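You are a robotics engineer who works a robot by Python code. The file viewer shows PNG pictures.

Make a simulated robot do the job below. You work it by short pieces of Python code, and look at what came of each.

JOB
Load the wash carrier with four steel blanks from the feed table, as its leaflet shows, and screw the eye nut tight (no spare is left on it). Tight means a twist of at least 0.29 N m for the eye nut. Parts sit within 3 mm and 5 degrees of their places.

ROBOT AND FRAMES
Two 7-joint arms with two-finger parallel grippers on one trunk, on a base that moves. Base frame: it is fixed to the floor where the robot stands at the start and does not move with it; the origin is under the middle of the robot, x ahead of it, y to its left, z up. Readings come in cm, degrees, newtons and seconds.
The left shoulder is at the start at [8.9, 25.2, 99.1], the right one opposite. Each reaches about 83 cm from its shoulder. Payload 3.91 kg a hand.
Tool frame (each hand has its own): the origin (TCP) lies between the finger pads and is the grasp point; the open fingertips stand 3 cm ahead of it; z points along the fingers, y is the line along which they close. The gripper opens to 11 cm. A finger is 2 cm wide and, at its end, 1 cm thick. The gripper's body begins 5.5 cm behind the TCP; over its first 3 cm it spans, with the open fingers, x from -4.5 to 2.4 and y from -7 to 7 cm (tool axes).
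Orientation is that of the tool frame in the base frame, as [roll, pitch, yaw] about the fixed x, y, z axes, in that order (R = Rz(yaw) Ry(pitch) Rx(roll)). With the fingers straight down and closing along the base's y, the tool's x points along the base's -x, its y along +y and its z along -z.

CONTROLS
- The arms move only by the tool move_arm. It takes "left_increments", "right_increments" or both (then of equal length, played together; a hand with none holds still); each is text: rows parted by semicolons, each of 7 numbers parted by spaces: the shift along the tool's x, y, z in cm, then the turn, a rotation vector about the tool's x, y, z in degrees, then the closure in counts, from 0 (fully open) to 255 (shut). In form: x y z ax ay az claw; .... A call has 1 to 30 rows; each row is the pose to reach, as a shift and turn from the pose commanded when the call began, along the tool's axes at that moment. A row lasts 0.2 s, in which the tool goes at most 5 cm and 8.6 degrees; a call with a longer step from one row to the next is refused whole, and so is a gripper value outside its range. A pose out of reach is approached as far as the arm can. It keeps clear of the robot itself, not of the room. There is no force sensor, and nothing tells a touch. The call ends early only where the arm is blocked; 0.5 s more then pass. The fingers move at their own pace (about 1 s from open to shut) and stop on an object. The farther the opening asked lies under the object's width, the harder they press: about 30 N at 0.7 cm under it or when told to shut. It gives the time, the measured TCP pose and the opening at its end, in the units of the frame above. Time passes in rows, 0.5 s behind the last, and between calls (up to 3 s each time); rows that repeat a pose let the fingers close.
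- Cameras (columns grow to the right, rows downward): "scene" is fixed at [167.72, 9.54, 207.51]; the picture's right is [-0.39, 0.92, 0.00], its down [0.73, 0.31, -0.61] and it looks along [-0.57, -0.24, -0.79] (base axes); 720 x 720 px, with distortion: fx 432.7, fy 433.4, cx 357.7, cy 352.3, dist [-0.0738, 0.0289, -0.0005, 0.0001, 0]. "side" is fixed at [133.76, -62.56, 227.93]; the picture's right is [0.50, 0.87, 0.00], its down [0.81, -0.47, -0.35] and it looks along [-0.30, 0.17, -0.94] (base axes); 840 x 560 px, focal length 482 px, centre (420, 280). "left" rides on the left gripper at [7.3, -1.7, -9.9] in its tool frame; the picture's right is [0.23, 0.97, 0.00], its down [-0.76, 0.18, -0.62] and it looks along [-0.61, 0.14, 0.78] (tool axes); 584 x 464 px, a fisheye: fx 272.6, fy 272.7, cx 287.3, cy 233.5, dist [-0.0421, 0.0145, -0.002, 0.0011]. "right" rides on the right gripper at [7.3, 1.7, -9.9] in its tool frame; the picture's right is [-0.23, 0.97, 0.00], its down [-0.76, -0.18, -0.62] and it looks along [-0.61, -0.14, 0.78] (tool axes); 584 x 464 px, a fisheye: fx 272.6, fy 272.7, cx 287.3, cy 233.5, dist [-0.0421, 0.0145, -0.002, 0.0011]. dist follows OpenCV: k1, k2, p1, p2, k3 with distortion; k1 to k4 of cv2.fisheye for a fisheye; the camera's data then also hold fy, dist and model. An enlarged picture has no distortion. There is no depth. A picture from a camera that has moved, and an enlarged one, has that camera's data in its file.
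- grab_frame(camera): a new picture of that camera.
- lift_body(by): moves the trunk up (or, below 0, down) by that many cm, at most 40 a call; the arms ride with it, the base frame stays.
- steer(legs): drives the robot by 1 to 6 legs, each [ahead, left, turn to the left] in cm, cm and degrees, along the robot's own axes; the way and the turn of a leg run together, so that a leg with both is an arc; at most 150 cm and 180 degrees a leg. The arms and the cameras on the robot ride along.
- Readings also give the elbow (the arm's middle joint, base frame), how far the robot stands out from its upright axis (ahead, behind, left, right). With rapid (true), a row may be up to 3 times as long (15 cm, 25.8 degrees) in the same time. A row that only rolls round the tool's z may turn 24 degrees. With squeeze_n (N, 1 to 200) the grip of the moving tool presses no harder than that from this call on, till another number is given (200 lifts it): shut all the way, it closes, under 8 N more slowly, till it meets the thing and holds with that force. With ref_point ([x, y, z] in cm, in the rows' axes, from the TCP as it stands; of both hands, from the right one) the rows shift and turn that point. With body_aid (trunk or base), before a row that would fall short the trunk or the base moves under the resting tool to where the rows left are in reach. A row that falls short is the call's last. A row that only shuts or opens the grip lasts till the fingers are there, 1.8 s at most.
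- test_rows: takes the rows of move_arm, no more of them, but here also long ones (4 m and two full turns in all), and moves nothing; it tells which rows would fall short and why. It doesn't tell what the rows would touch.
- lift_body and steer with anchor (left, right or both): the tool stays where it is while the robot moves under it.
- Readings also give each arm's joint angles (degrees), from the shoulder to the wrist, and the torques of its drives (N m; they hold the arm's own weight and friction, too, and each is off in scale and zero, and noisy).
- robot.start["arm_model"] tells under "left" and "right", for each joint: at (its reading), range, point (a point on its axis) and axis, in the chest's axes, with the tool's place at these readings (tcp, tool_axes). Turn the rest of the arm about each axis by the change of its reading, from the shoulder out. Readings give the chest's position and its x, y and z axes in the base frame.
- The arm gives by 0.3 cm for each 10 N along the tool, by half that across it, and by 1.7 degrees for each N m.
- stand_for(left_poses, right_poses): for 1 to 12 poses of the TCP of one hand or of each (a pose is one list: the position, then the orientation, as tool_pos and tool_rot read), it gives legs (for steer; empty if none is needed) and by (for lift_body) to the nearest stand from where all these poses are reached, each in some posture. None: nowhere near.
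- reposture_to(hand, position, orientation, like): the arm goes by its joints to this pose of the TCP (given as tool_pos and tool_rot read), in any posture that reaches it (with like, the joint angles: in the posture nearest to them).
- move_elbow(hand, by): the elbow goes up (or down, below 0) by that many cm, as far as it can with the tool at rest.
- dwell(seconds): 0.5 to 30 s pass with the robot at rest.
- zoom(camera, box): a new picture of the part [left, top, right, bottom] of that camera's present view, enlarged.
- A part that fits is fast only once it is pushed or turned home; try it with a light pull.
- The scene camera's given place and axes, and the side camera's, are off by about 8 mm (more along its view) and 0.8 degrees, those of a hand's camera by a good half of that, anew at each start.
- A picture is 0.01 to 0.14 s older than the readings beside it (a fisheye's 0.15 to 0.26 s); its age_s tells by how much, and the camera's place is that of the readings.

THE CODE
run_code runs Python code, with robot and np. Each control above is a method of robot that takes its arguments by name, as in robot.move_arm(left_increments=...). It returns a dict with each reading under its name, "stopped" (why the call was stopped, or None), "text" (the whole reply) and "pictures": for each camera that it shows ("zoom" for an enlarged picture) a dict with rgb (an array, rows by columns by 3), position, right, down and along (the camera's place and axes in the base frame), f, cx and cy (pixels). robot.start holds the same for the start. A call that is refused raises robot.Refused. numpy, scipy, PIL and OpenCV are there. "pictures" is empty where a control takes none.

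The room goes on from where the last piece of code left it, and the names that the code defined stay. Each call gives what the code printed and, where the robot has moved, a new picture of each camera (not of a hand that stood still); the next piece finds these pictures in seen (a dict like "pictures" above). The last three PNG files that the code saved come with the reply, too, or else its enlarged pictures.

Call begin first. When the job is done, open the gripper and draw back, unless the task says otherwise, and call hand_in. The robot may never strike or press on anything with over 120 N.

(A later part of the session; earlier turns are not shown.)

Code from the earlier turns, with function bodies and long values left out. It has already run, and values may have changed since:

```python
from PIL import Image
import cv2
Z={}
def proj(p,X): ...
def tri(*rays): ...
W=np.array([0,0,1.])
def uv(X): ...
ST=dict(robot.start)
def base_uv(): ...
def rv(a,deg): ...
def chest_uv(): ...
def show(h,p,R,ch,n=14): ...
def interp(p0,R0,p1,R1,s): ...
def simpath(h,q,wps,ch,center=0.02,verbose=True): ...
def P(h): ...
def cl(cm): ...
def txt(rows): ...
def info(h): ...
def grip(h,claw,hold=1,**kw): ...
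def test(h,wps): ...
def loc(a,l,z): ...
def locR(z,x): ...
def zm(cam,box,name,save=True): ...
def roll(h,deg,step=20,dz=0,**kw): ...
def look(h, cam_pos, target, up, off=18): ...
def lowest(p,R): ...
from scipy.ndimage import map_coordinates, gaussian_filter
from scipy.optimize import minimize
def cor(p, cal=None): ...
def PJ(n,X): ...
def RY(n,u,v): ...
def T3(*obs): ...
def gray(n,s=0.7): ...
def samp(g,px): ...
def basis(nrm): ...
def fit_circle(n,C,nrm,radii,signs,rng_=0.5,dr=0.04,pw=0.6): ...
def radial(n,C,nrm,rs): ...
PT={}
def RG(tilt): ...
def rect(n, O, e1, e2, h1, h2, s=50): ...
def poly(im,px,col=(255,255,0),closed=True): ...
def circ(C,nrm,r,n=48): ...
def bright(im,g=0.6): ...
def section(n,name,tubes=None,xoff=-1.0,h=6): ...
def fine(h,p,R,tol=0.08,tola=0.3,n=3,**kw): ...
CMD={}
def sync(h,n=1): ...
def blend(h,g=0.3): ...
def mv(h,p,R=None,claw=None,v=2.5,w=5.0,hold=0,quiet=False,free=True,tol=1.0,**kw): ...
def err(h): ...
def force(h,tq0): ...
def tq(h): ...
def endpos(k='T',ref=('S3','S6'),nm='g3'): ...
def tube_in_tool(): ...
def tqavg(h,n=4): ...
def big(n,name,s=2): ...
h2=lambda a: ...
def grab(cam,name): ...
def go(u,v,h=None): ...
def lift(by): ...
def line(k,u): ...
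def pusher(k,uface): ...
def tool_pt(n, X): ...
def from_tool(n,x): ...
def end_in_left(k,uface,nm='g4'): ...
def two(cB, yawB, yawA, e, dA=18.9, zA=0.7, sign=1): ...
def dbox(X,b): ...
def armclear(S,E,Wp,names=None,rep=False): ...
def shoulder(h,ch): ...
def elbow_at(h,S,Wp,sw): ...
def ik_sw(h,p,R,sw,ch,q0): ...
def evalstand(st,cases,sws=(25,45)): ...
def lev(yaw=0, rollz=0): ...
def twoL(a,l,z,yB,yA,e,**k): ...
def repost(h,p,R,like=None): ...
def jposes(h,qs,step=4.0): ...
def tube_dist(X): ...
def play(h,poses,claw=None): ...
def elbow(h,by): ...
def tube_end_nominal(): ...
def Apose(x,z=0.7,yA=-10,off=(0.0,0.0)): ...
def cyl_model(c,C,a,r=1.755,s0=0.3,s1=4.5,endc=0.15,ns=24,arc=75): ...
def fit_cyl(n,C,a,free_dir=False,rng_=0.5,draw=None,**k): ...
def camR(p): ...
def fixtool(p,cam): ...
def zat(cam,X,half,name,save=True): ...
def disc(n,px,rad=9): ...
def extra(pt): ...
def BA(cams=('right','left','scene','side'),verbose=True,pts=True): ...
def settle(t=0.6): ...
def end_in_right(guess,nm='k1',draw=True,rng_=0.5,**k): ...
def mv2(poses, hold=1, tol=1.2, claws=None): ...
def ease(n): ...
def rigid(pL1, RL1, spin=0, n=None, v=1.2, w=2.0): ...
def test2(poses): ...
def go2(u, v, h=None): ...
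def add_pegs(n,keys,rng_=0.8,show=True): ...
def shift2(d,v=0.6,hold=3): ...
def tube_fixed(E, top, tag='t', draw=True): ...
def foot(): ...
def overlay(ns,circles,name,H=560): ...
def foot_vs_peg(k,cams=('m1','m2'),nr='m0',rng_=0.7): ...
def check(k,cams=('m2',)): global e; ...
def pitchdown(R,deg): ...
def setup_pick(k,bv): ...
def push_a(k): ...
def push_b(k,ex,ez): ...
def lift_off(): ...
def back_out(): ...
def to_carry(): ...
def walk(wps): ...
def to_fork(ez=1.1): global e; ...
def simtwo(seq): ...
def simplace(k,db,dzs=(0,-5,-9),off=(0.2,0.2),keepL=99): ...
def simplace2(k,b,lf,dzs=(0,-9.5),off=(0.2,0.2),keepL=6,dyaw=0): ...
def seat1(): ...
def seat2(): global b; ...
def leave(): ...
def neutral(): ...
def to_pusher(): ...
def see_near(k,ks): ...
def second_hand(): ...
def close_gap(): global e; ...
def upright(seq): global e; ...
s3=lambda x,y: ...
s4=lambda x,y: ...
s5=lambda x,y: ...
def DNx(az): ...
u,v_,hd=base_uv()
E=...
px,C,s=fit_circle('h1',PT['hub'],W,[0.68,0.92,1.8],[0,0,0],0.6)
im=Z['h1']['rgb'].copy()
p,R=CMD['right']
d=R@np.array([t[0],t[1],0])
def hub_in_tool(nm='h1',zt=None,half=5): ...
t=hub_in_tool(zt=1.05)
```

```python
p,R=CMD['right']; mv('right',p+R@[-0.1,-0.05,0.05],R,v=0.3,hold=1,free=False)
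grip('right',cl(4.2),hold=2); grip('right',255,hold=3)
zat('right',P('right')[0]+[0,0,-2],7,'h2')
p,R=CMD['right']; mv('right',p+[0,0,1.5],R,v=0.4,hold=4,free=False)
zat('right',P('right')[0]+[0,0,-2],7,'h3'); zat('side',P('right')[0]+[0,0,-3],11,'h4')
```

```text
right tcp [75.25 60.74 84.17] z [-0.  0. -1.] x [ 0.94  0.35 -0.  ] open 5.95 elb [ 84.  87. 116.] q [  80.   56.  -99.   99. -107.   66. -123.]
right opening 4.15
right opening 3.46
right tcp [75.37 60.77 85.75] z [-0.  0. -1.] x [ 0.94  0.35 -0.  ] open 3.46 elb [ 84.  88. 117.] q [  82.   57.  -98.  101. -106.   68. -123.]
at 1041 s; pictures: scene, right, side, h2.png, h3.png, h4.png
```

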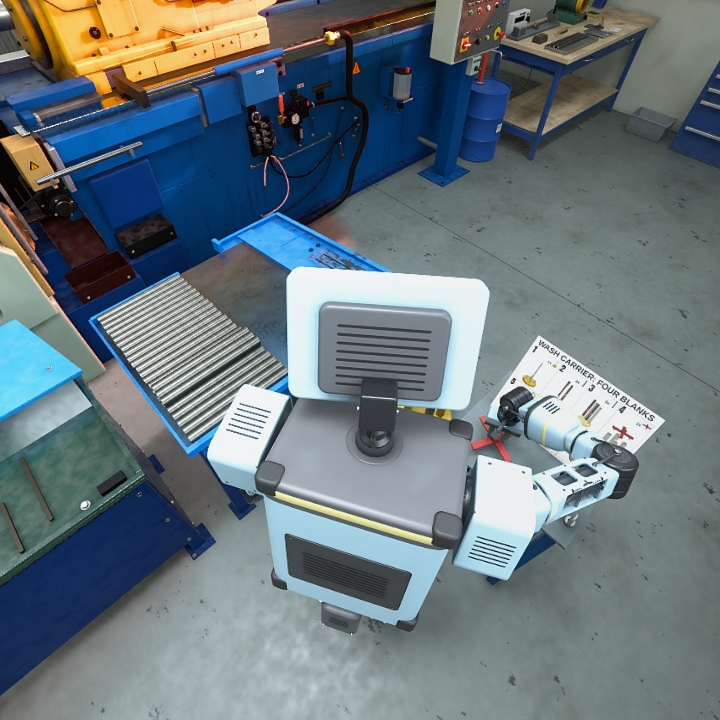

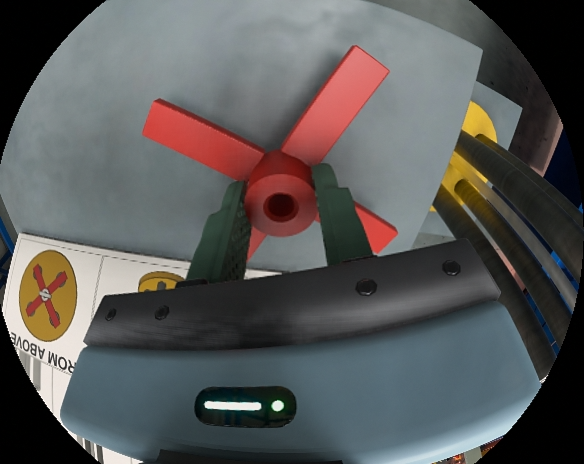

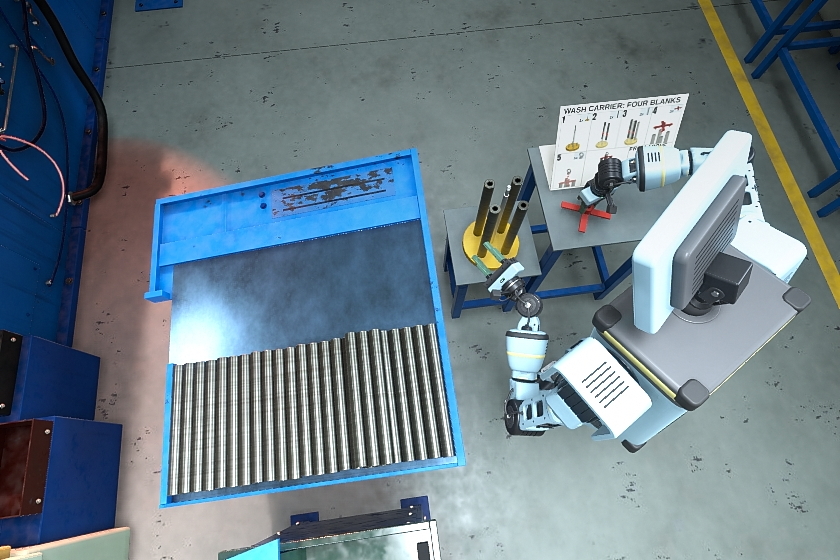

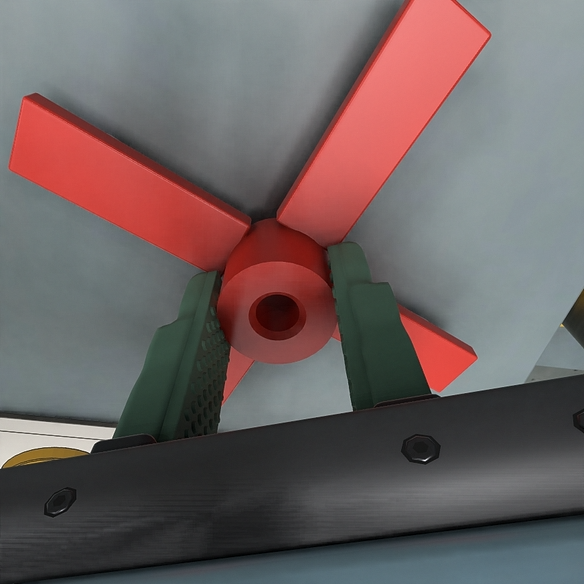

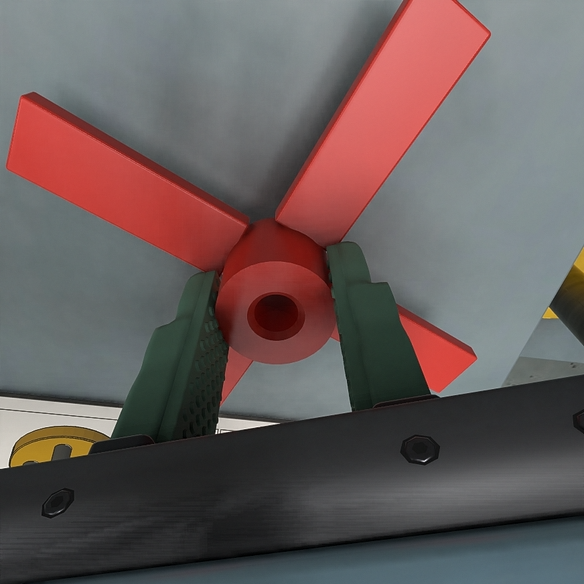

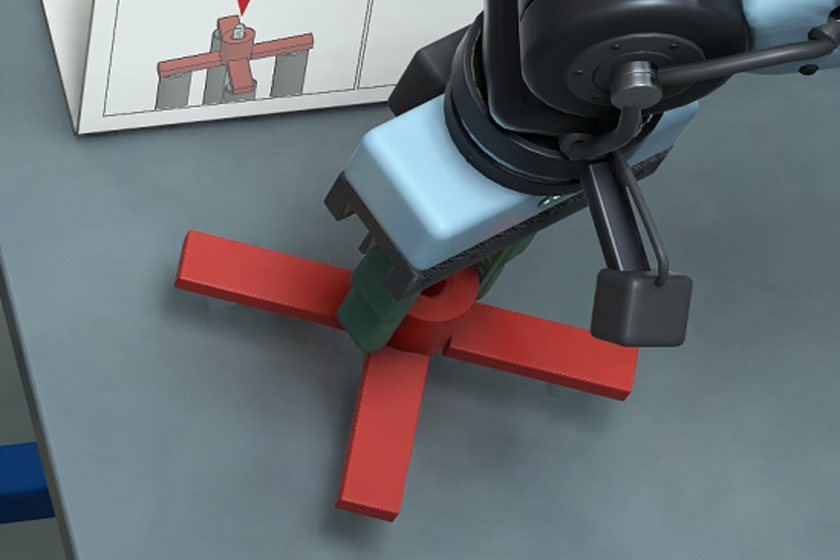

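```python
p,R=CMD['right']
mv('right',[77,59.5,108],R,v=2,hold=0,free=False)
print(test('right',[(np.r_[PT['post'][:2],108],DNx(0)),(np.r_[PT['post'][:2],97.5],DNx(0))])['text'])
mv('right',np.r_[PT['post'][:2],108],DNx(0),v=2,w=3,hold=4,free=False)
zat('right',P('right')[0]+[0,0,-5],8,'h3'); zat('side',PT['post']+[0,0,2],11,'h4')
```

```text
right tcp [ 76.92  59.6  107.96] z [-0.  0. -1.] x [ 0.94  0.35 -0.  ] open 3.46 elb [ 84.  90. 125.] q [ 104.   62.  -87.  114.  -88.   94. -118.]
every row is in reach
every row is in reach
right tcp [ 72.15  31.73 108.03] z [ 0. -0. -1.] x [ 1. -0.  0.] open 3.46 elb [ 84.  60. 125.] q [ 104.   10.  -88.   53.  -90.   93. -106.]
at 1047 s; pictures: scene, right, side, h3.png, h4.png
```

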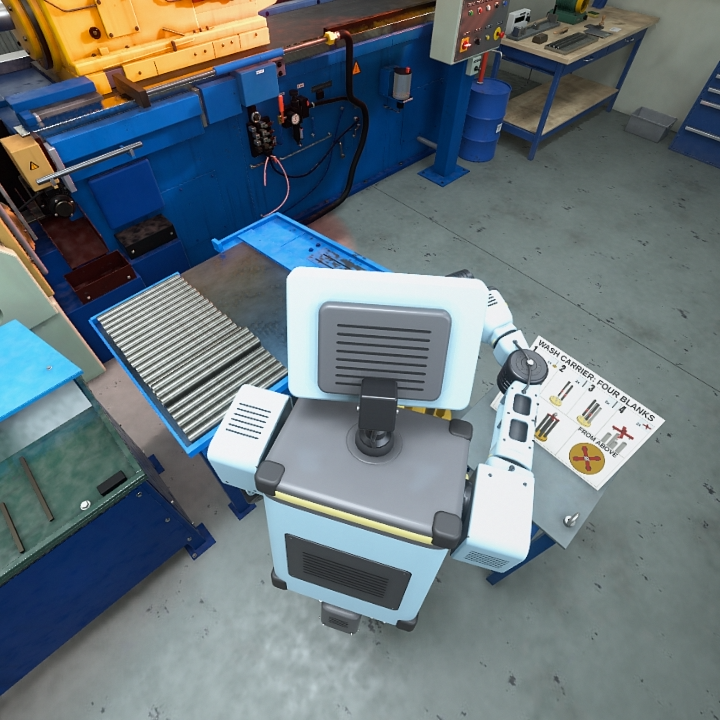

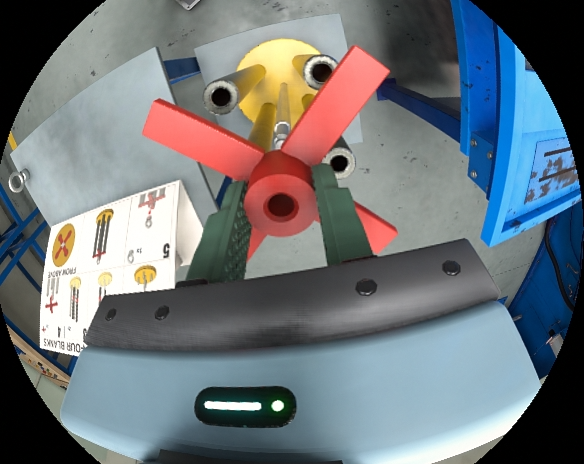

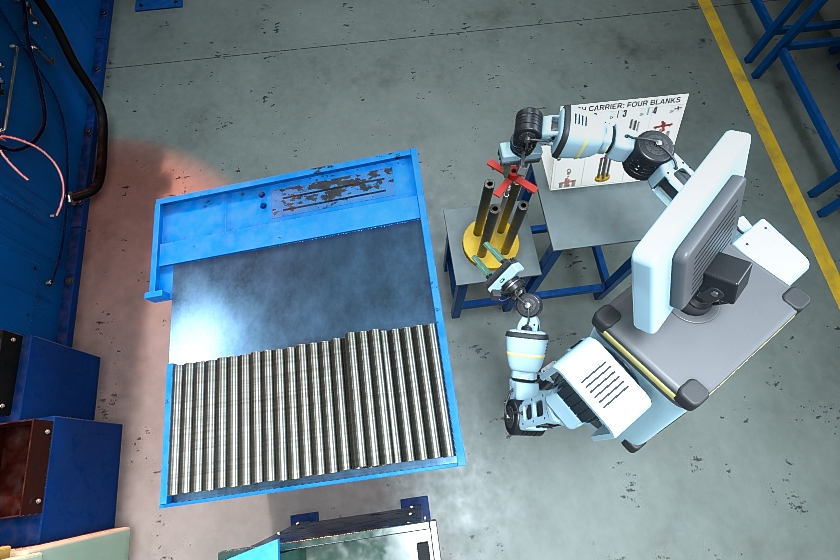

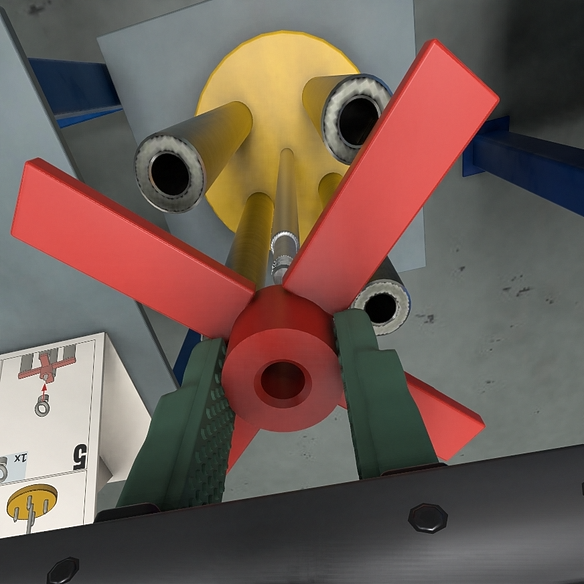

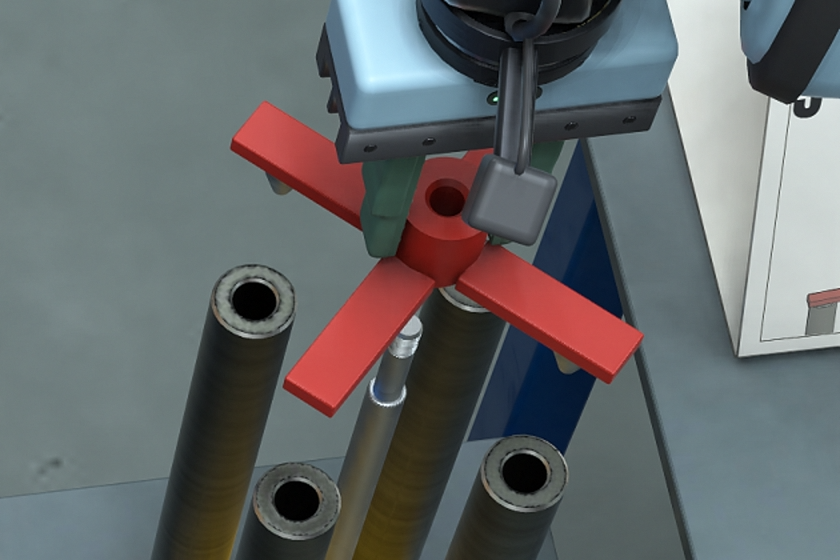

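```python
from scipy.optimize import least_squares
TT={'tA':np.array([67.69,27.16,93.63]),'tB':np.array([67.70,36.29,93.63]),'tC':np.array([76.88,36.30,93.63]),'tD':np.array([76.90,27.15,93.63])}
def cam_shift(nm,keys,draw=True):
    rays=[]; im=Z[nm]['rgb'].copy()
    for kk in keys:
        px,C,s=fit_circle(nm,TT[kk],W,[0.9,1.75],[1,0],0.5,dr=0.04); o,d=RY(nm,*px); rays.append((TT[kk],-d)); print(kk,C-TT[kk],round(s,1))
        for r_ in(0.9,1.75): poly(im,PJ(nm,circ(C,W,r_)))
    X,res=tri(*rays); print('camera shift',X-o,res)
    if draw: Image.fromarray(im).save(nm+'f.png')
    return X-o
dl=cam_shift('h3',['tA','tC','tD'])
cam_shift('h4',['tA','tC','tD'],False)
def T2(a,b_,dl): 
    o,d=RY('h3',*a); return tri((o+dl,d),RY('h4',*b_))
pxa,Ca,_=fit_circle('h3',from_tool('h3',[-0.05,0,1.1]),W,[0.9,1.75],[0,0],0.3,dr=0.03)
pxb,Cb,_=fit_circle('h4',Ca,W,[0.9,1.75],[0,0],0.5,dr=0.04); print(pxa,pxb,Ca,Cb)
for dd in(dl,np.zeros(3)):
    print('hub',T2(pxa,pxb,dd))
    XS=np.array([T2(a,b_,dd)[0] for a,b_ in[((432,41),(332,409)),((499,99),(284,380)),((25,167),(611,375)),((11,231),(643,334)),((484,426),(232,140)),((445,462),(265,101))]]); print(XS)
    tips=(XS[0::2]+XS[1::2])/2; c=(tips[1]+tips[2])/2; print(c,[ (round(np.degrees(np.arctan2(*(t-c)[1::-1])),1),round(np.linalg.norm(t-c),2)) for t in tips])
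```

```text
tA [-0.    0.08  0.  ] 15.6
tC [-0.09  0.03  0.  ] 16.2
tD [-0.12  0.07  0.  ] 16.4
camera shift [ 0.11 -0.06  0.19] [0.02, 0.02, 0.02]
tA [ 0.09 -0.05  0.  ] 20.1
tC [ 0.04 -0.04  0.  ] 19.3
tD [ 0.04 -0.04  0.  ] 19.9
camera shift [ 0.12 -0.05  0.32] [0.02, 0.02, 0.01]
[281.63 383.01] [449.25 198.6 ] [ 72.27  31.8  106.85] [ 72.33  31.73 106.85]
hub (array([ 72.19,  31.8 , 106.68]), [0.03, 0.03])
[[ 79.06  26.47 104.4 ]
 [ 77.61  24.93 104.43]
 [ 79.    36.96 104.52]
 [ 77.66  38.29 104.75]
 [ 67.15  24.94 104.5 ]
 [ 65.69  26.48 104.63]]
[ 72.38  31.67 104.6 ] [(np.float64(-45.1), np.float64(8.44)), (np.float64(45.0), np.float64(8.42)), (np.float64(-135.0), np.float64(8.42))]
hub (array([ 72.07,  31.86, 106.49]), [0.02, 0.02])
[[ 78.94  26.52 104.2 ]
 [ 77.49  24.98 104.22]
 [ 78.89  37.04 104.32]
 [ 77.54  38.37 104.54]
 [ 67.01  25.   104.29]
 [ 65.56  26.53 104.42]]
[ 72.25  31.73 104.39] [(np.float64(-45.1), np.float64(8.45)), (np.float64(45.0), np.float64(8.44)), (np.float64(-135.0), np.float64(8.44))]
at 1047 s; pictures: h3f.png
```

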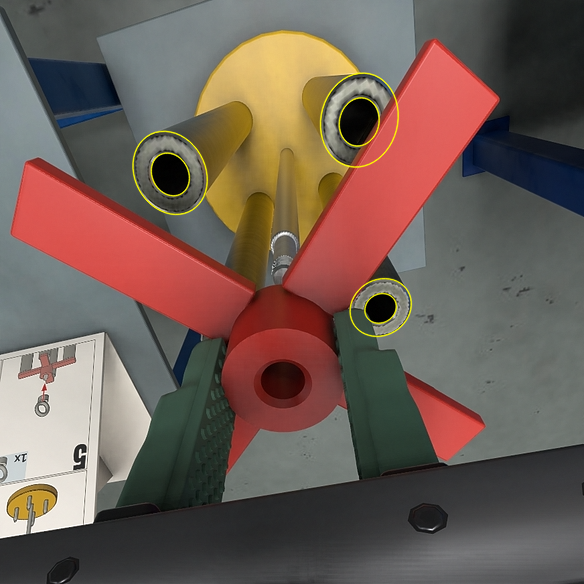

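```python
p,R=CMD['right']; mv('right',np.r_[p[:2],103.0],R,v=0.8,hold=4,free=False)
def spider_now():
    zat('right',P('right')[0]+[0,0,-5],8,'h3'); zat('side',PT['post']+[0,0,0],11,'h4')
    pxa,Ca,_=fit_circle('h3',from_tool('h3',[-0.05,0,1.2]),W,[0.9,1.75],[0,0],0.3,dr=0.03)
    pxb,Cb,_=fit_circle('h4',Ca,W,[0.9,1.75],[0,0],0.4,dr=0.04)
    print('hub in tool',tool_pt('h3',Ca),'hand',Ca,'side',Cb,'both',T2(pxa,pxb,np.zeros(3)))
    im=Z['h4']['rgb'].copy()
    for r_ in(0.9,1.75): poly(im,PJ('h4',circ(Cb,W,r_)))
    Image.fromarray(im).save('h4.png')
spider_now()
```

```text
right tcp [ 72.2   31.68 103.11] z [ 0. -0. -1.] x [ 1. -0.  0.] open 3.46 elb [ 84.  60. 123.] q [  99.   10.  -90.   53.  -92.   88. -106.]
hub in tool [-0.05 -0.12  1.2 ] hand [ 72.12  31.84 101.72] side [ 72.17  31.8  101.72] both (array([ 72.05,  31.86, 101.57]), [0.02, 0.02])
at 1050 s; pictures: scene, right, side, h3.png, h4.png
```

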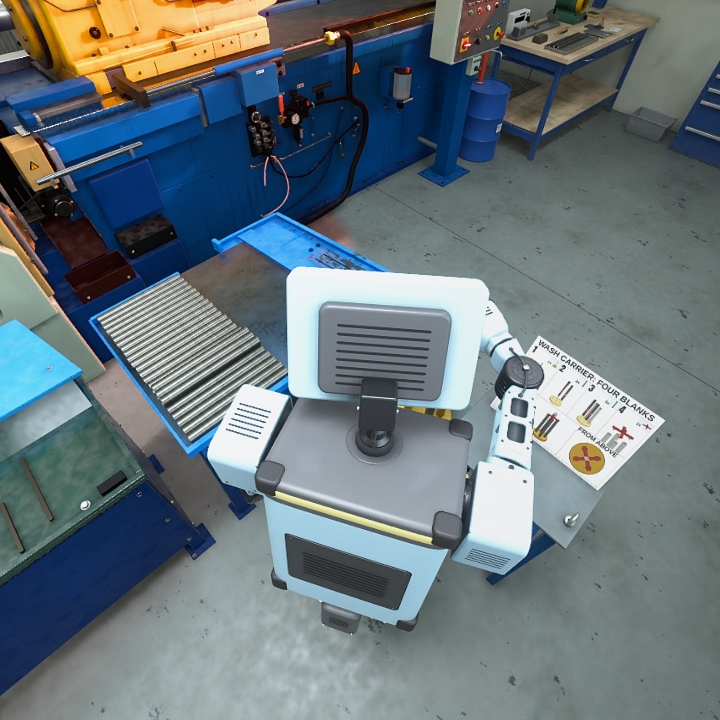

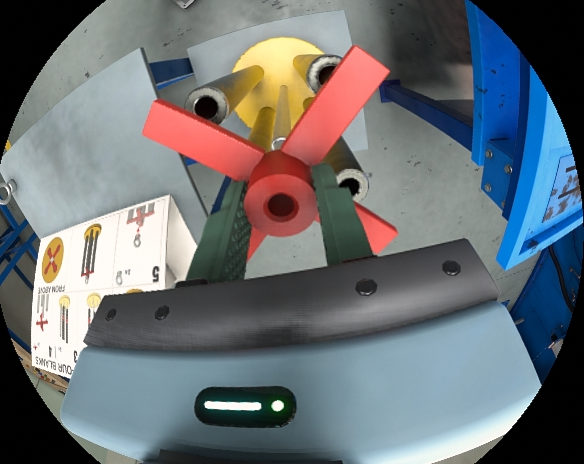

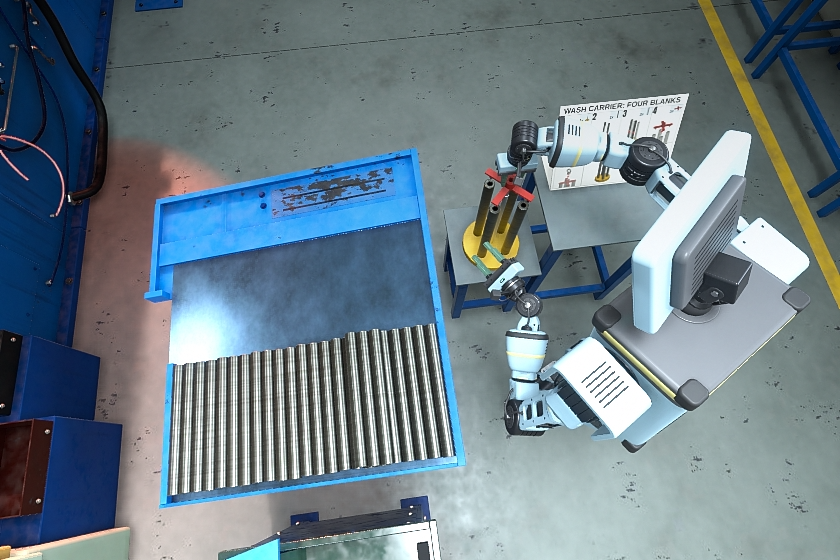

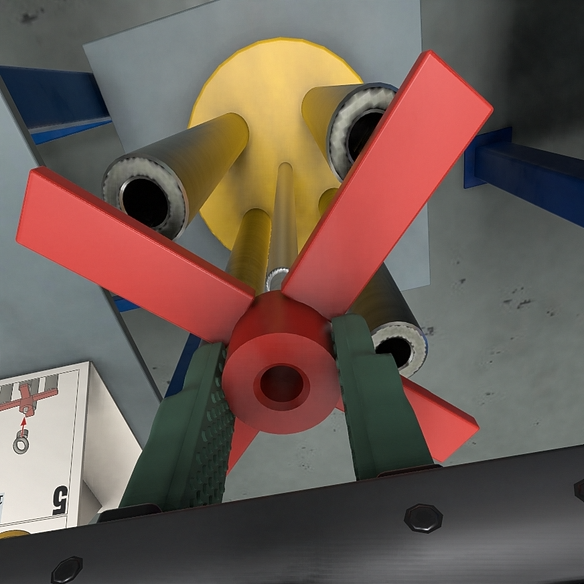

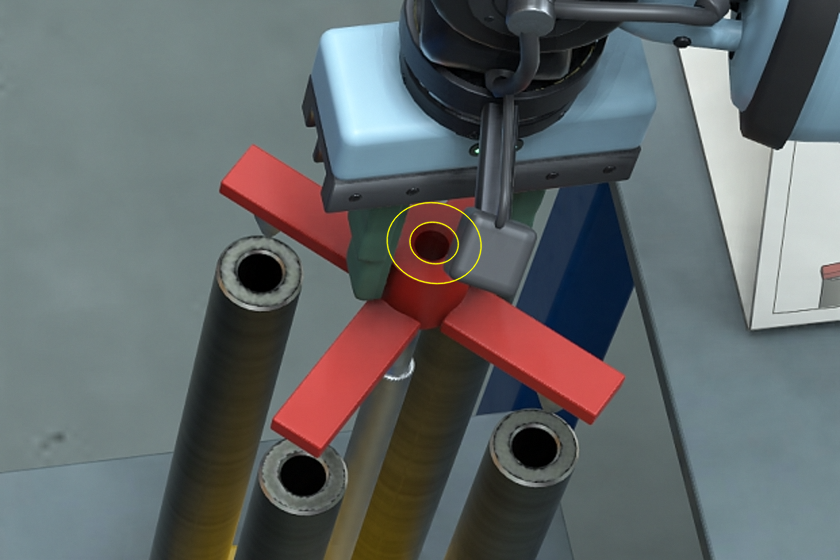

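```python
p,R=CMD['right']; xy=p[:2]+[0.08,-0.05]
tq0=tqavg('right',3)
for z in (102.5,102.0,101.5,101.0,100.3):
    mv('right',np.r_[xy,z],R,v=0.25,hold=2,free=False,quiet=True); er=err('right'); print(z,er[0],er[1],force('right',tq0))
    if er[0][2]>0.33: print('resistance'); break
spider_now()
```

```text
102.5 [-0.18 -0.1  -0.09] [-0.1 -0.2 -0.1] [ 0.73 -0.7   0.03]
102.0 [-0.18  0.02  0.13] [-0.  -0.1 -0.2] [ 1.58 -2.42 -3.03]
101.5 [-0.15  0.08  0.  ] [-0.  -0.1 -0.1] [ 2.11 -1.6  -0.45]
101.0 [-0.09 -0.09  0.11] [-0.  -0.1 -0.1] [ 1.77 -2.64 -1.11]
100.3 [-0.12  0.04  0.04] [-0.  -0.1 -0.1] [ 1.69 -2.64 -1.1 ]
hub in tool [-0.06 -0.13  1.2 ] hand [72.17 31.75 99.  ] side [72.24 31.78 99.  ] both (array([72.41, 31.69, 99.34]), [0.02, 0.02])
at 1055 s; pictures: scene, right, side, h3.png, h4.png
```

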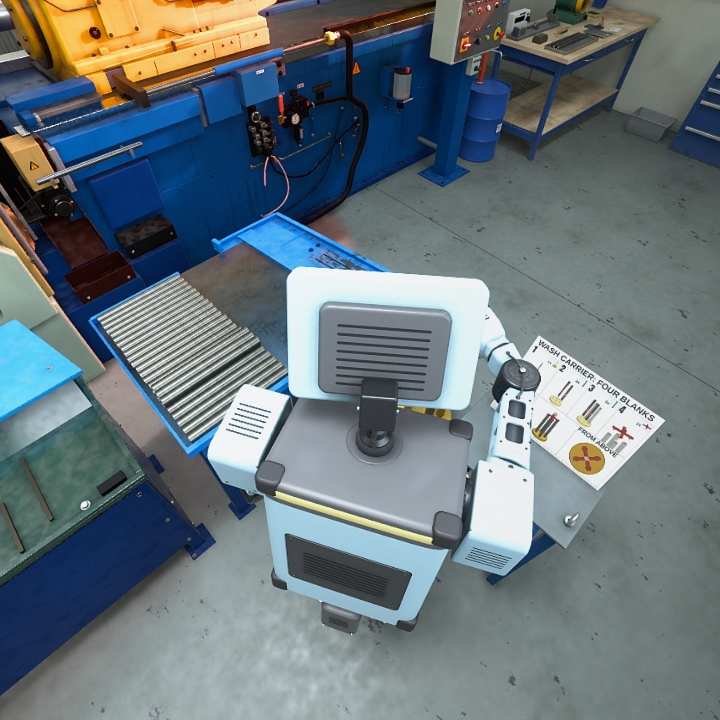

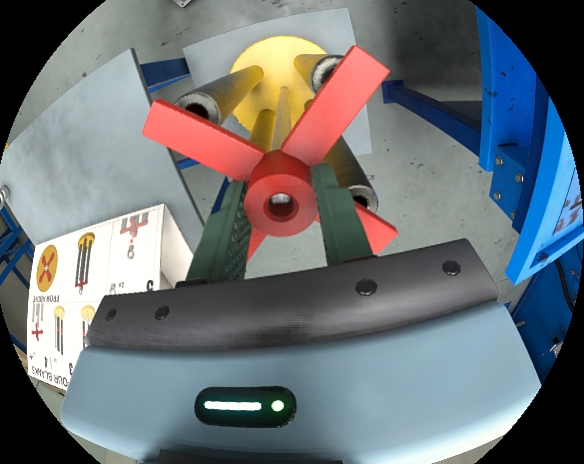

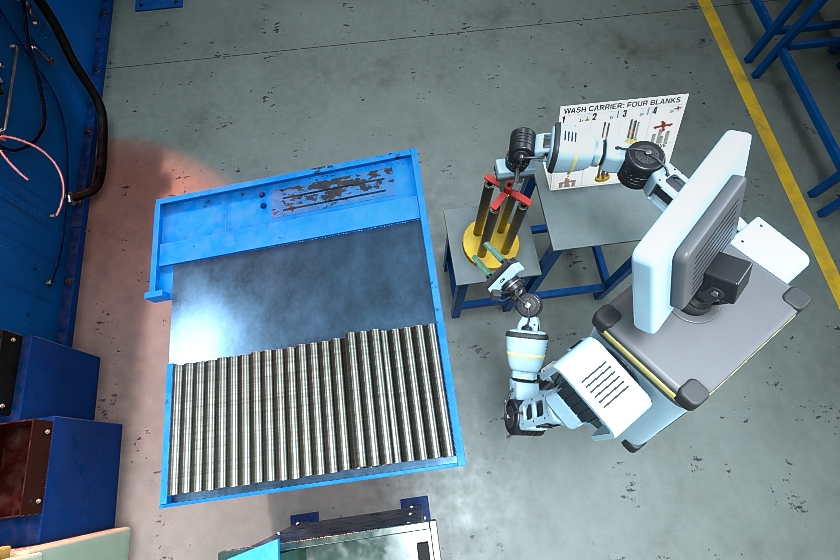

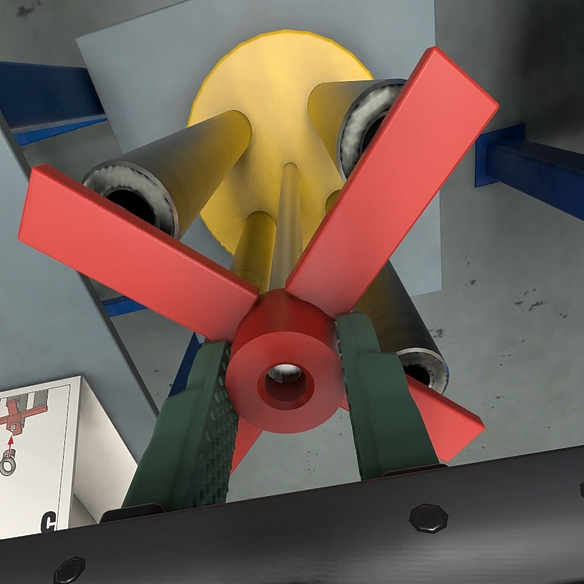

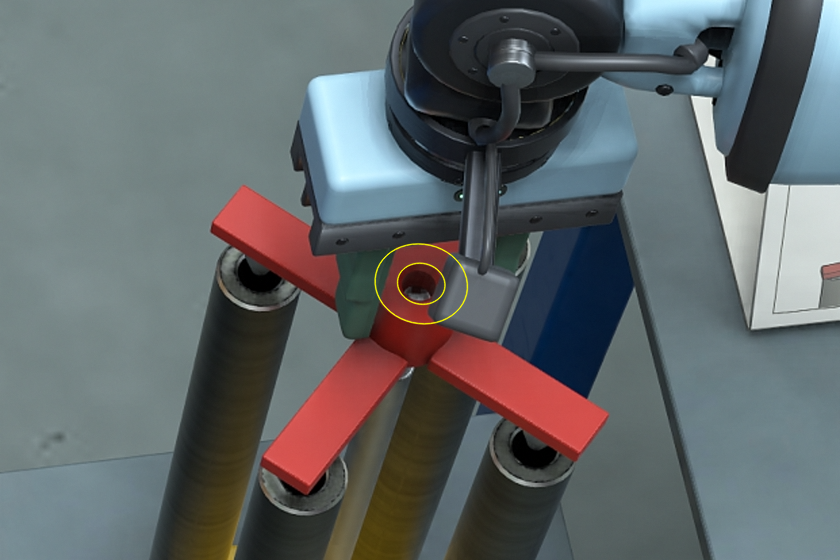

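```python
for z in (99.8,99.3,98.8,98.4,98.1,97.9,97.7,97.5,97.3):
    mv('right',np.r_[xy,z],R,v=0.25,hold=2,free=False,quiet=True); er=err('right'); F=force('right',tq0); print(z,er[0],er[1],F)
    if F[2]<-11 or er[0][2]>0.45: print('resistance'); break
spider_now()
```

```text
99.8 [-0.29  0.01 -0.08] [-0.  -0.1 -0.1] [ 2.17 -1.66 -0.31]
99.3 [-0.13 -0.06  0.09] [-0.  -0.1 -0.1] [ 1.62 -2.48 -1.38]
98.8 [-0.25  0.    0.02] [-0.  -0.1 -0.1] [ 2.17 -1.52 -0.6 ]
98.4 [-0.09  0.05 -0.02] [-0.  -0.1 -0.2] [ 1.51 -3.21 -1.4 ]
98.1 [-0.34 -0.02  0.  ] [-0.  -0.1 -0.2] [ 2.72 -2.45 -1.29]
97.9 [-0.08  0.03  0.03] [-0.  -0.1 -0.2] [ 1.49 -4.04 -2.03]
97.7 [-0.01  0.07  0.25] [-0.  -0.1 -0.1] [ 1.51 -3.98 -4.91]
97.5 [-0.01  0.07  0.44] [-0.  -0.1 -0.1] [ 2.   -3.17 -7.85]
97.3 [-0.01  0.07  0.64] [-0.  -0.1 -0.1] [  2.35  -3.7  -11.6 ]
resistance
hub in tool [-0.02 -0.12  1.2 ] hand [72.16 31.81 96.64] side [72.36 32.21 96.64] both (array([ 74.3 ,  31.22, 100.09]), [0.02, 0.02])
at 1063 s; pictures: scene, right, side, h3.png, h4.png
```

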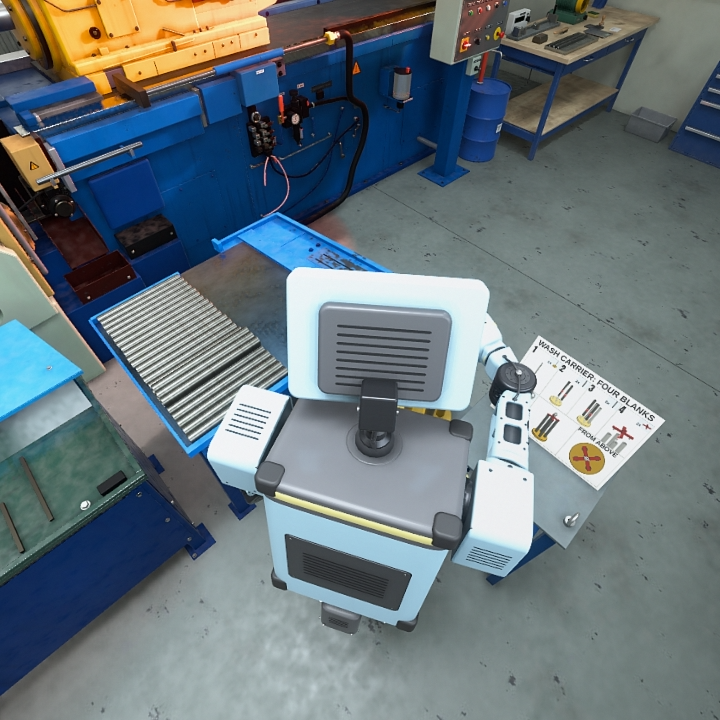

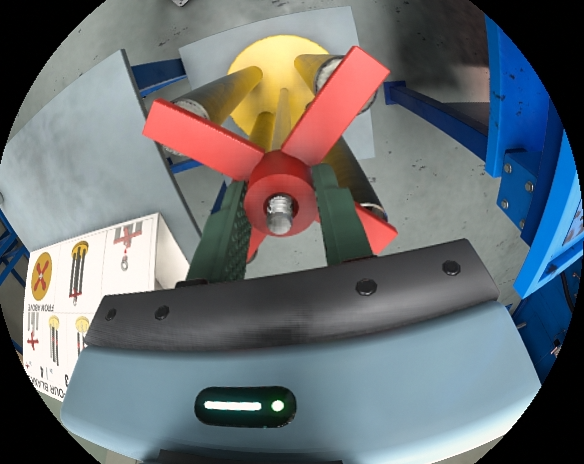

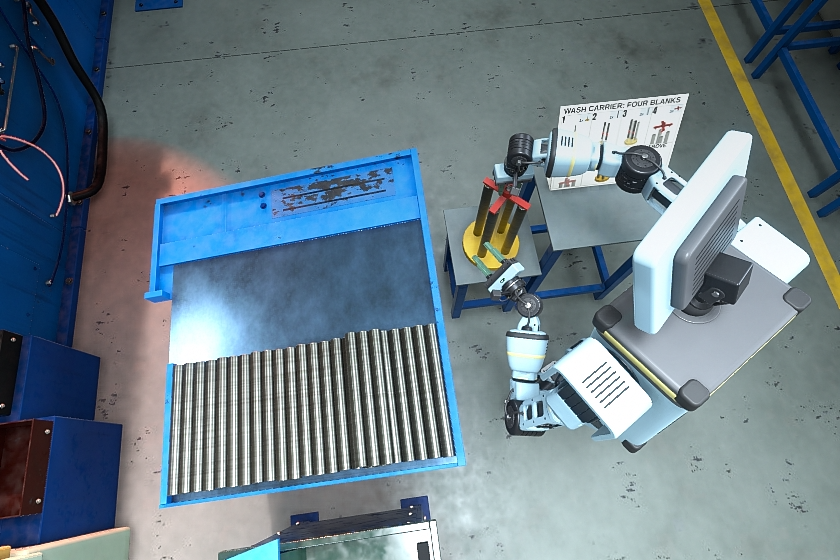

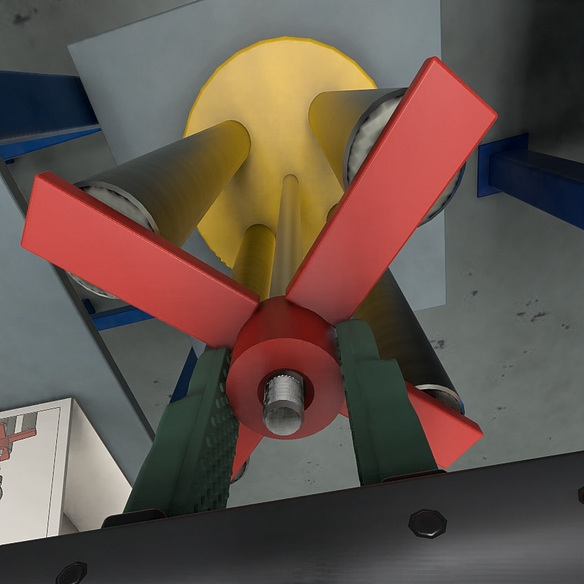

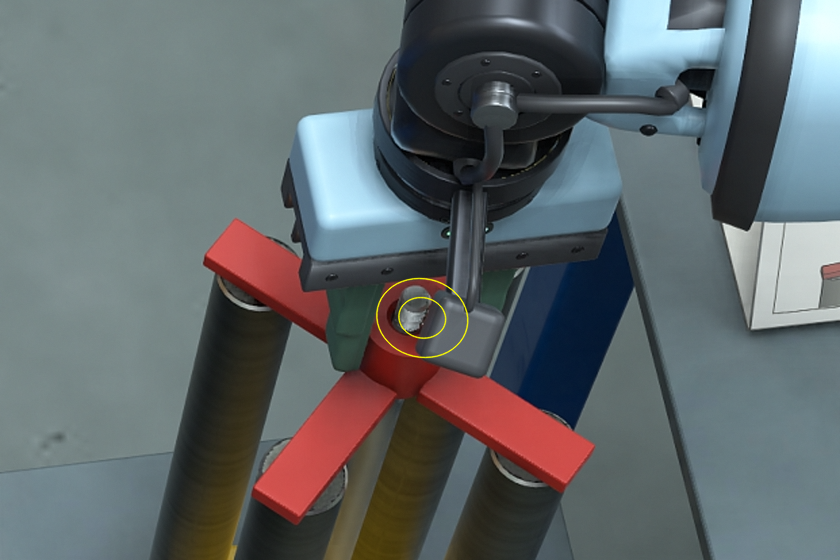

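```python
mv('right',np.r_[xy,97.9],R,v=0.3,hold=1,free=False)
print('aligned',P('right')[0],CMD['right'][0]); XY=xy.copy()
grip('right',cl(6),hold=3)
mv('right',np.r_[xy,108],R,v=1.5,hold=3)
zat('right',PT['post']+[0,0,-2],9,'a1'); zat('side',PT['post']+[0,0,-3],11,'a2')
zat('left',PT['post']+[0,0,-3],11,'a3')
```

```text
right tcp [72.37 31.78 97.96] z [ 0. -0. -1.] x [ 1. -0.  0.] open 3.47 elb [ 84.  60. 120.] q [  95.    9.  -91.   52.  -94.   84. -107.]
aligned [72.37 31.78 97.96] [72.36 31.67 97.9 ]
right opening 5.96
right tcp [ 72.41  31.69 108.26] z [ 0. -0. -1.] x [ 1. -0.  0.] open 5.96 elb [ 84.  60. 125.] q [ 104.   10.  -88.   53.  -90.   93. -106.]
at 1067 s; pictures: scene, right, side, a1.png, a2.png, a3.png
```

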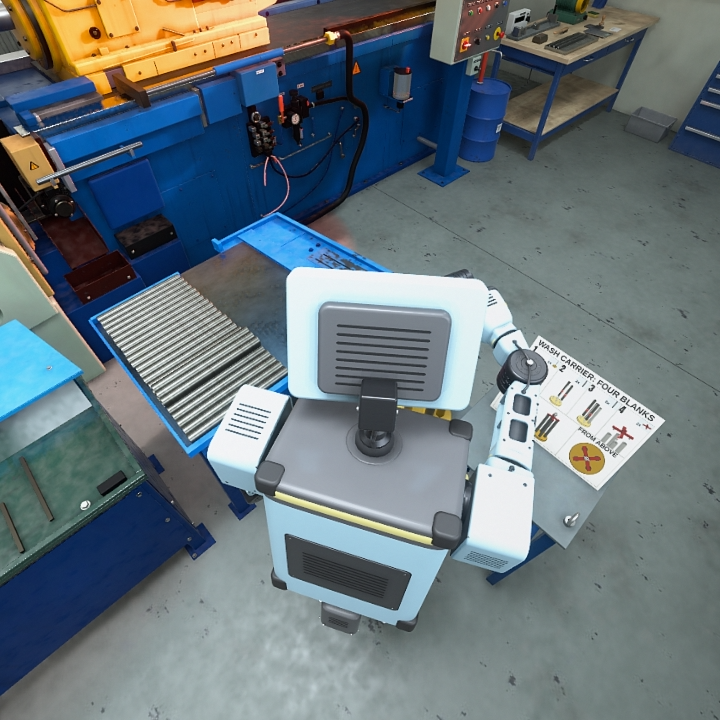

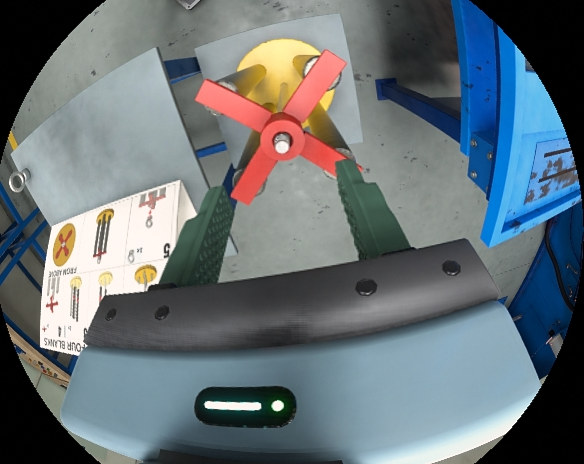

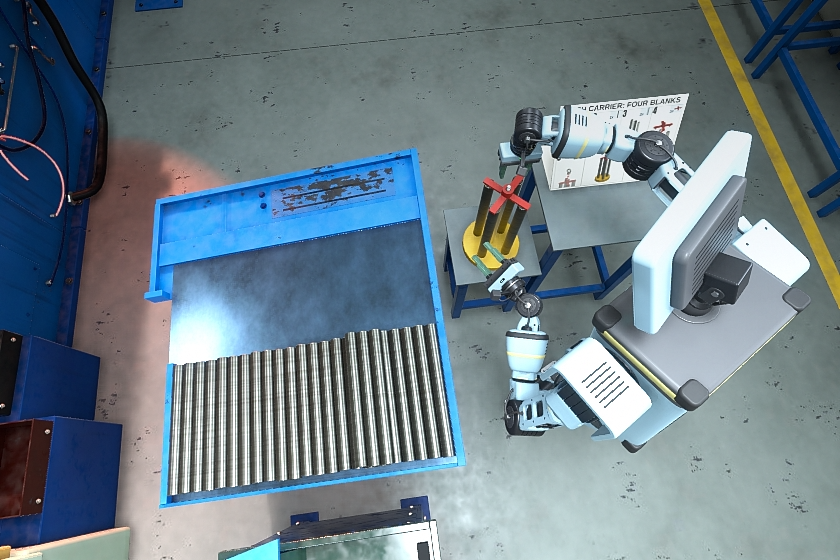

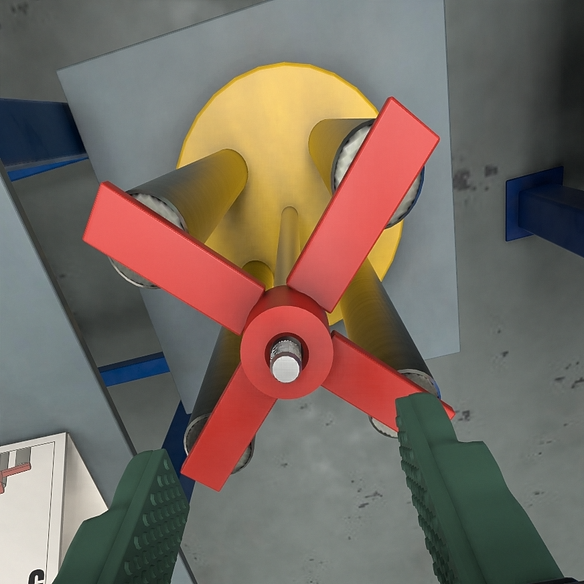

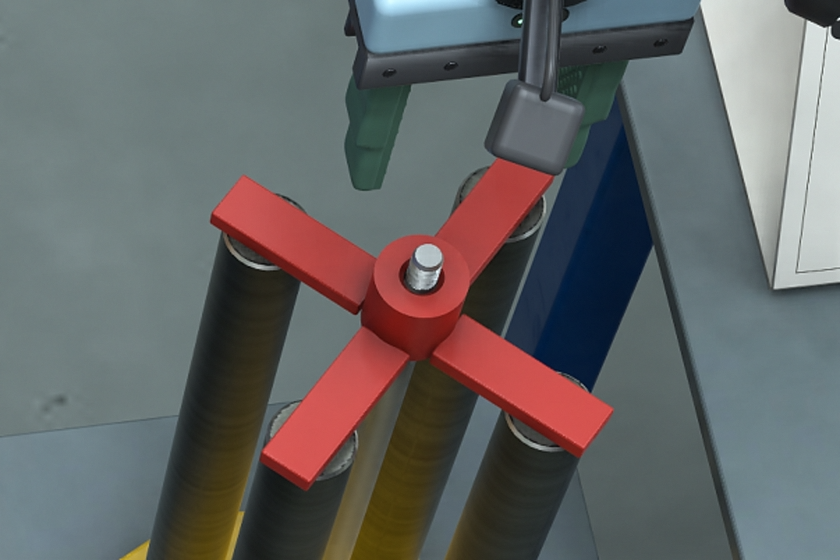

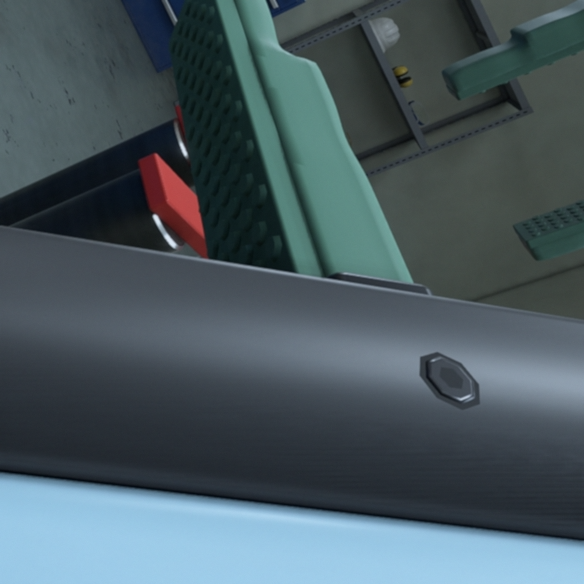

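```python
def ring_pts(c,C,az,Rr,rr,ts=np.arange(-55,236,6),up=W):
    a=np.array([np.cos(np.radians(az)),np.sin(np.radians(az)),0]); t=np.radians(ts)[:,None]
    X=C+Rr*(np.cos(t)*a+np.sin(t)*up); T=-np.sin(t)*a+np.cos(t)*up
    d=X-c['position']; d/=np.linalg.norm(d,axis=1)[:,None]; N=np.cross(T,d); N/=np.linalg.norm(N,axis=1)[:,None]
    return np.r_[X+rr*N,X-rr*N],np.r_[N,-N]
def edge_sc(c,im,X,N,w=2.0):
    p=proj(c,X); q=proj(c,X+0.01*N)-p; q/=np.linalg.norm(q,axis=1)[:,None]+1e-9
    d=np.sqrt(sum((samp(im[...,j],p+w*q)-samp(im[...,j],p-w*q))**2 for j in range(3)))
    return np.mean(np.minimum(d,4)**0.7)
def prep(n): return cor(Z[n]),gaussian_filter(np.sqrt(Z[n]['rgb'].astype(float)),(1.0,1.0,0))
top=T3(('nut3',(362+140,172)),('nut4',(1047-560,232+80)),('nut5',(338,78))); print('ring top',top)
V3=[prep(n) for n in('nut3','nut4','nut5')]
def sc(x,w): return -sum(edge_sc(c,im,*ring_pts(c,x[:3],x[3]*30,x[4],x[5]),w) for c,im in V3)
best=None
for az in range(-60,61,10):
    x=np.r_[PT['nut'][:2],top[0][2]-2.0,az/30,2.0,0.52]
    for w in(8,4,2): r=minimize(sc,x,args=(w,),method='Nelder-Mead',options={'xatol':0.003,'fatol':1e-4,'initial_simplex':x+np.r_[np.zeros((1,6)),0.06*np.eye(6)]}); x=r.x
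    if best is None or r.fun<best.fun: best=r
x=best.x; print(x[:3],x[3]*30,x[4:],best.fun); RING=x.copy()
ims=[]
for n,(c,_) in zip(('nut3','nut4','nut5'),V3):
    o=Z[n]['rgb'].copy()
    for p in proj(c,ring_pts(c,x[:3],x[3]*30,x[4],x[5])[0]): cv2.circle(o,(int(round(p[0])),int(round(p[1]))),1,(255,0,255),-1)
    for zz in(79.22,77.83): poly(o,proj(c,circ(np.r_[PT['nut'][:2],zz],W,1.35)))
    h,w=o.shape[:2]; ims.append(o[(h-560)//2:(h-560)//2+560,(w-580)//2:(w-580)//2+580])
Image.fromarray(np.concatenate(ims,1)).save('a1.png')
```

```text
ring top (array([78.76, 91.84, 83.54]), [0.17, 0.21, 0.09])
[79.97 92.16 81.48] -5.657996207141304 [1.97 0.49] -4.647740228401181
at 1067 s; pictures: a1.png
```

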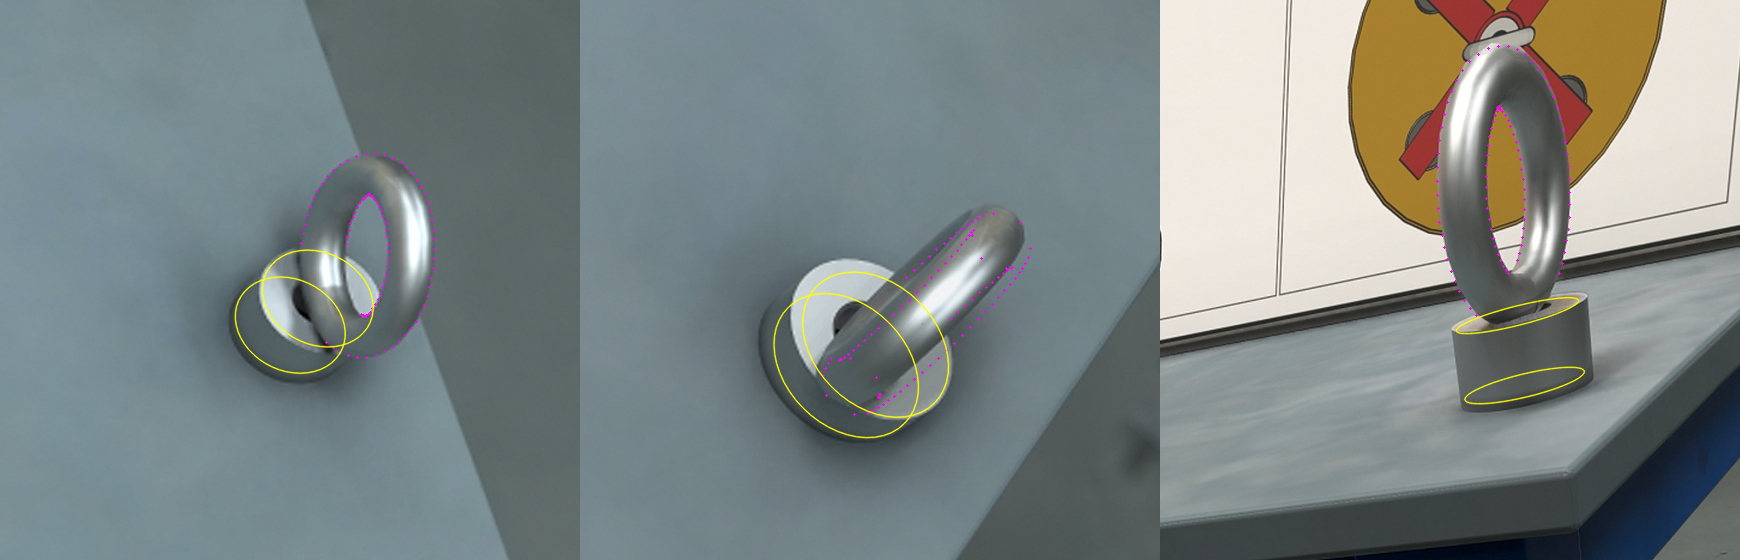

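```python
RN=DNx(-5.7); NC=np.array([79.95,92.1,81.5])
q=simpath('right',np.array(ST['right_joint angles']),[([78,62,104],RN),(np.r_[NC[:2],96],RN),(np.r_[NC[:2],82.5],RN)],chest_uv())
test('right',[([78,62,104],RN),(np.r_[NC[:2],96],RN),(np.r_[NC[:2],82.5],RN)])
mv('right',[78,50,108],RN,claw=cl(4),v=3,hold=0)
mv('right',[80,75,102],RN,v=3,hold=0)
mv('right',np.r_[NC[:2],90],RN,v=2.5,hold=3)
zat('right',NC+[0,0,-1],4.5,'n1')
def draw_nut(nm,C,az):
    c=cor(Z[nm]); o=Z[nm]['rgb'].copy()
    for p in proj(c,ring_pts(c,C,az,1.98,0.5)[0]): cv2.circle(o,(int(round(p[0])),int(round(p[1]))),1,(255,0,255),-1)
    for zz in(-2.25,-3.78): poly(o,proj(c,circ(C+[0,0,zz],W,1.5)))
    Image.fromarray(o).save(nm+'.png')
draw_nut('n1',NC,-5.7)
```

```text
[ 78.  62. 104.] [102.  66. -93. 118. -91.  88. -93.] m 22 e 0.0 elb [ 85.  92. 124.]
   [79.95 92.1  96.  ] [  83.  109.  -94.  115.  -94.   68. -138.] m 20 e 0.0 elb [105. 107. 127.]
   [79.95 92.1  82.5 ] [  63.   95.  -98.  103.  -99.   44. -133.] m 29 e 0.0 elb [ 98. 104. 124.]
every row is in reach
right tcp [ 77.94  49.91 108.05] z [ 0. -0. -1.] x [ 0.99 -0.1   0.  ] open 4.07 elb [ 81.  81. 125.] q [103.  46. -87. 105. -88.  93. -85.]
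right tcp [ 79.96  75.06 101.79] z [ 0. -0. -1.] x [ 0.99 -0.1   0.  ] open 4.07 elb [ 95. 102. 124.] q [  95.   90.  -90.  127.  -94.   85. -108.]
right tcp [79.97 92.07 89.95] z [ 0. -0. -1.] x [ 0.99 -0.1   0.  ] open 4.07 elb [102. 106. 125.] q [  86.  104. -106.  111.  -98.   59. -136.]
at 1073 s; pictures: scene, right, side, n1.png
```

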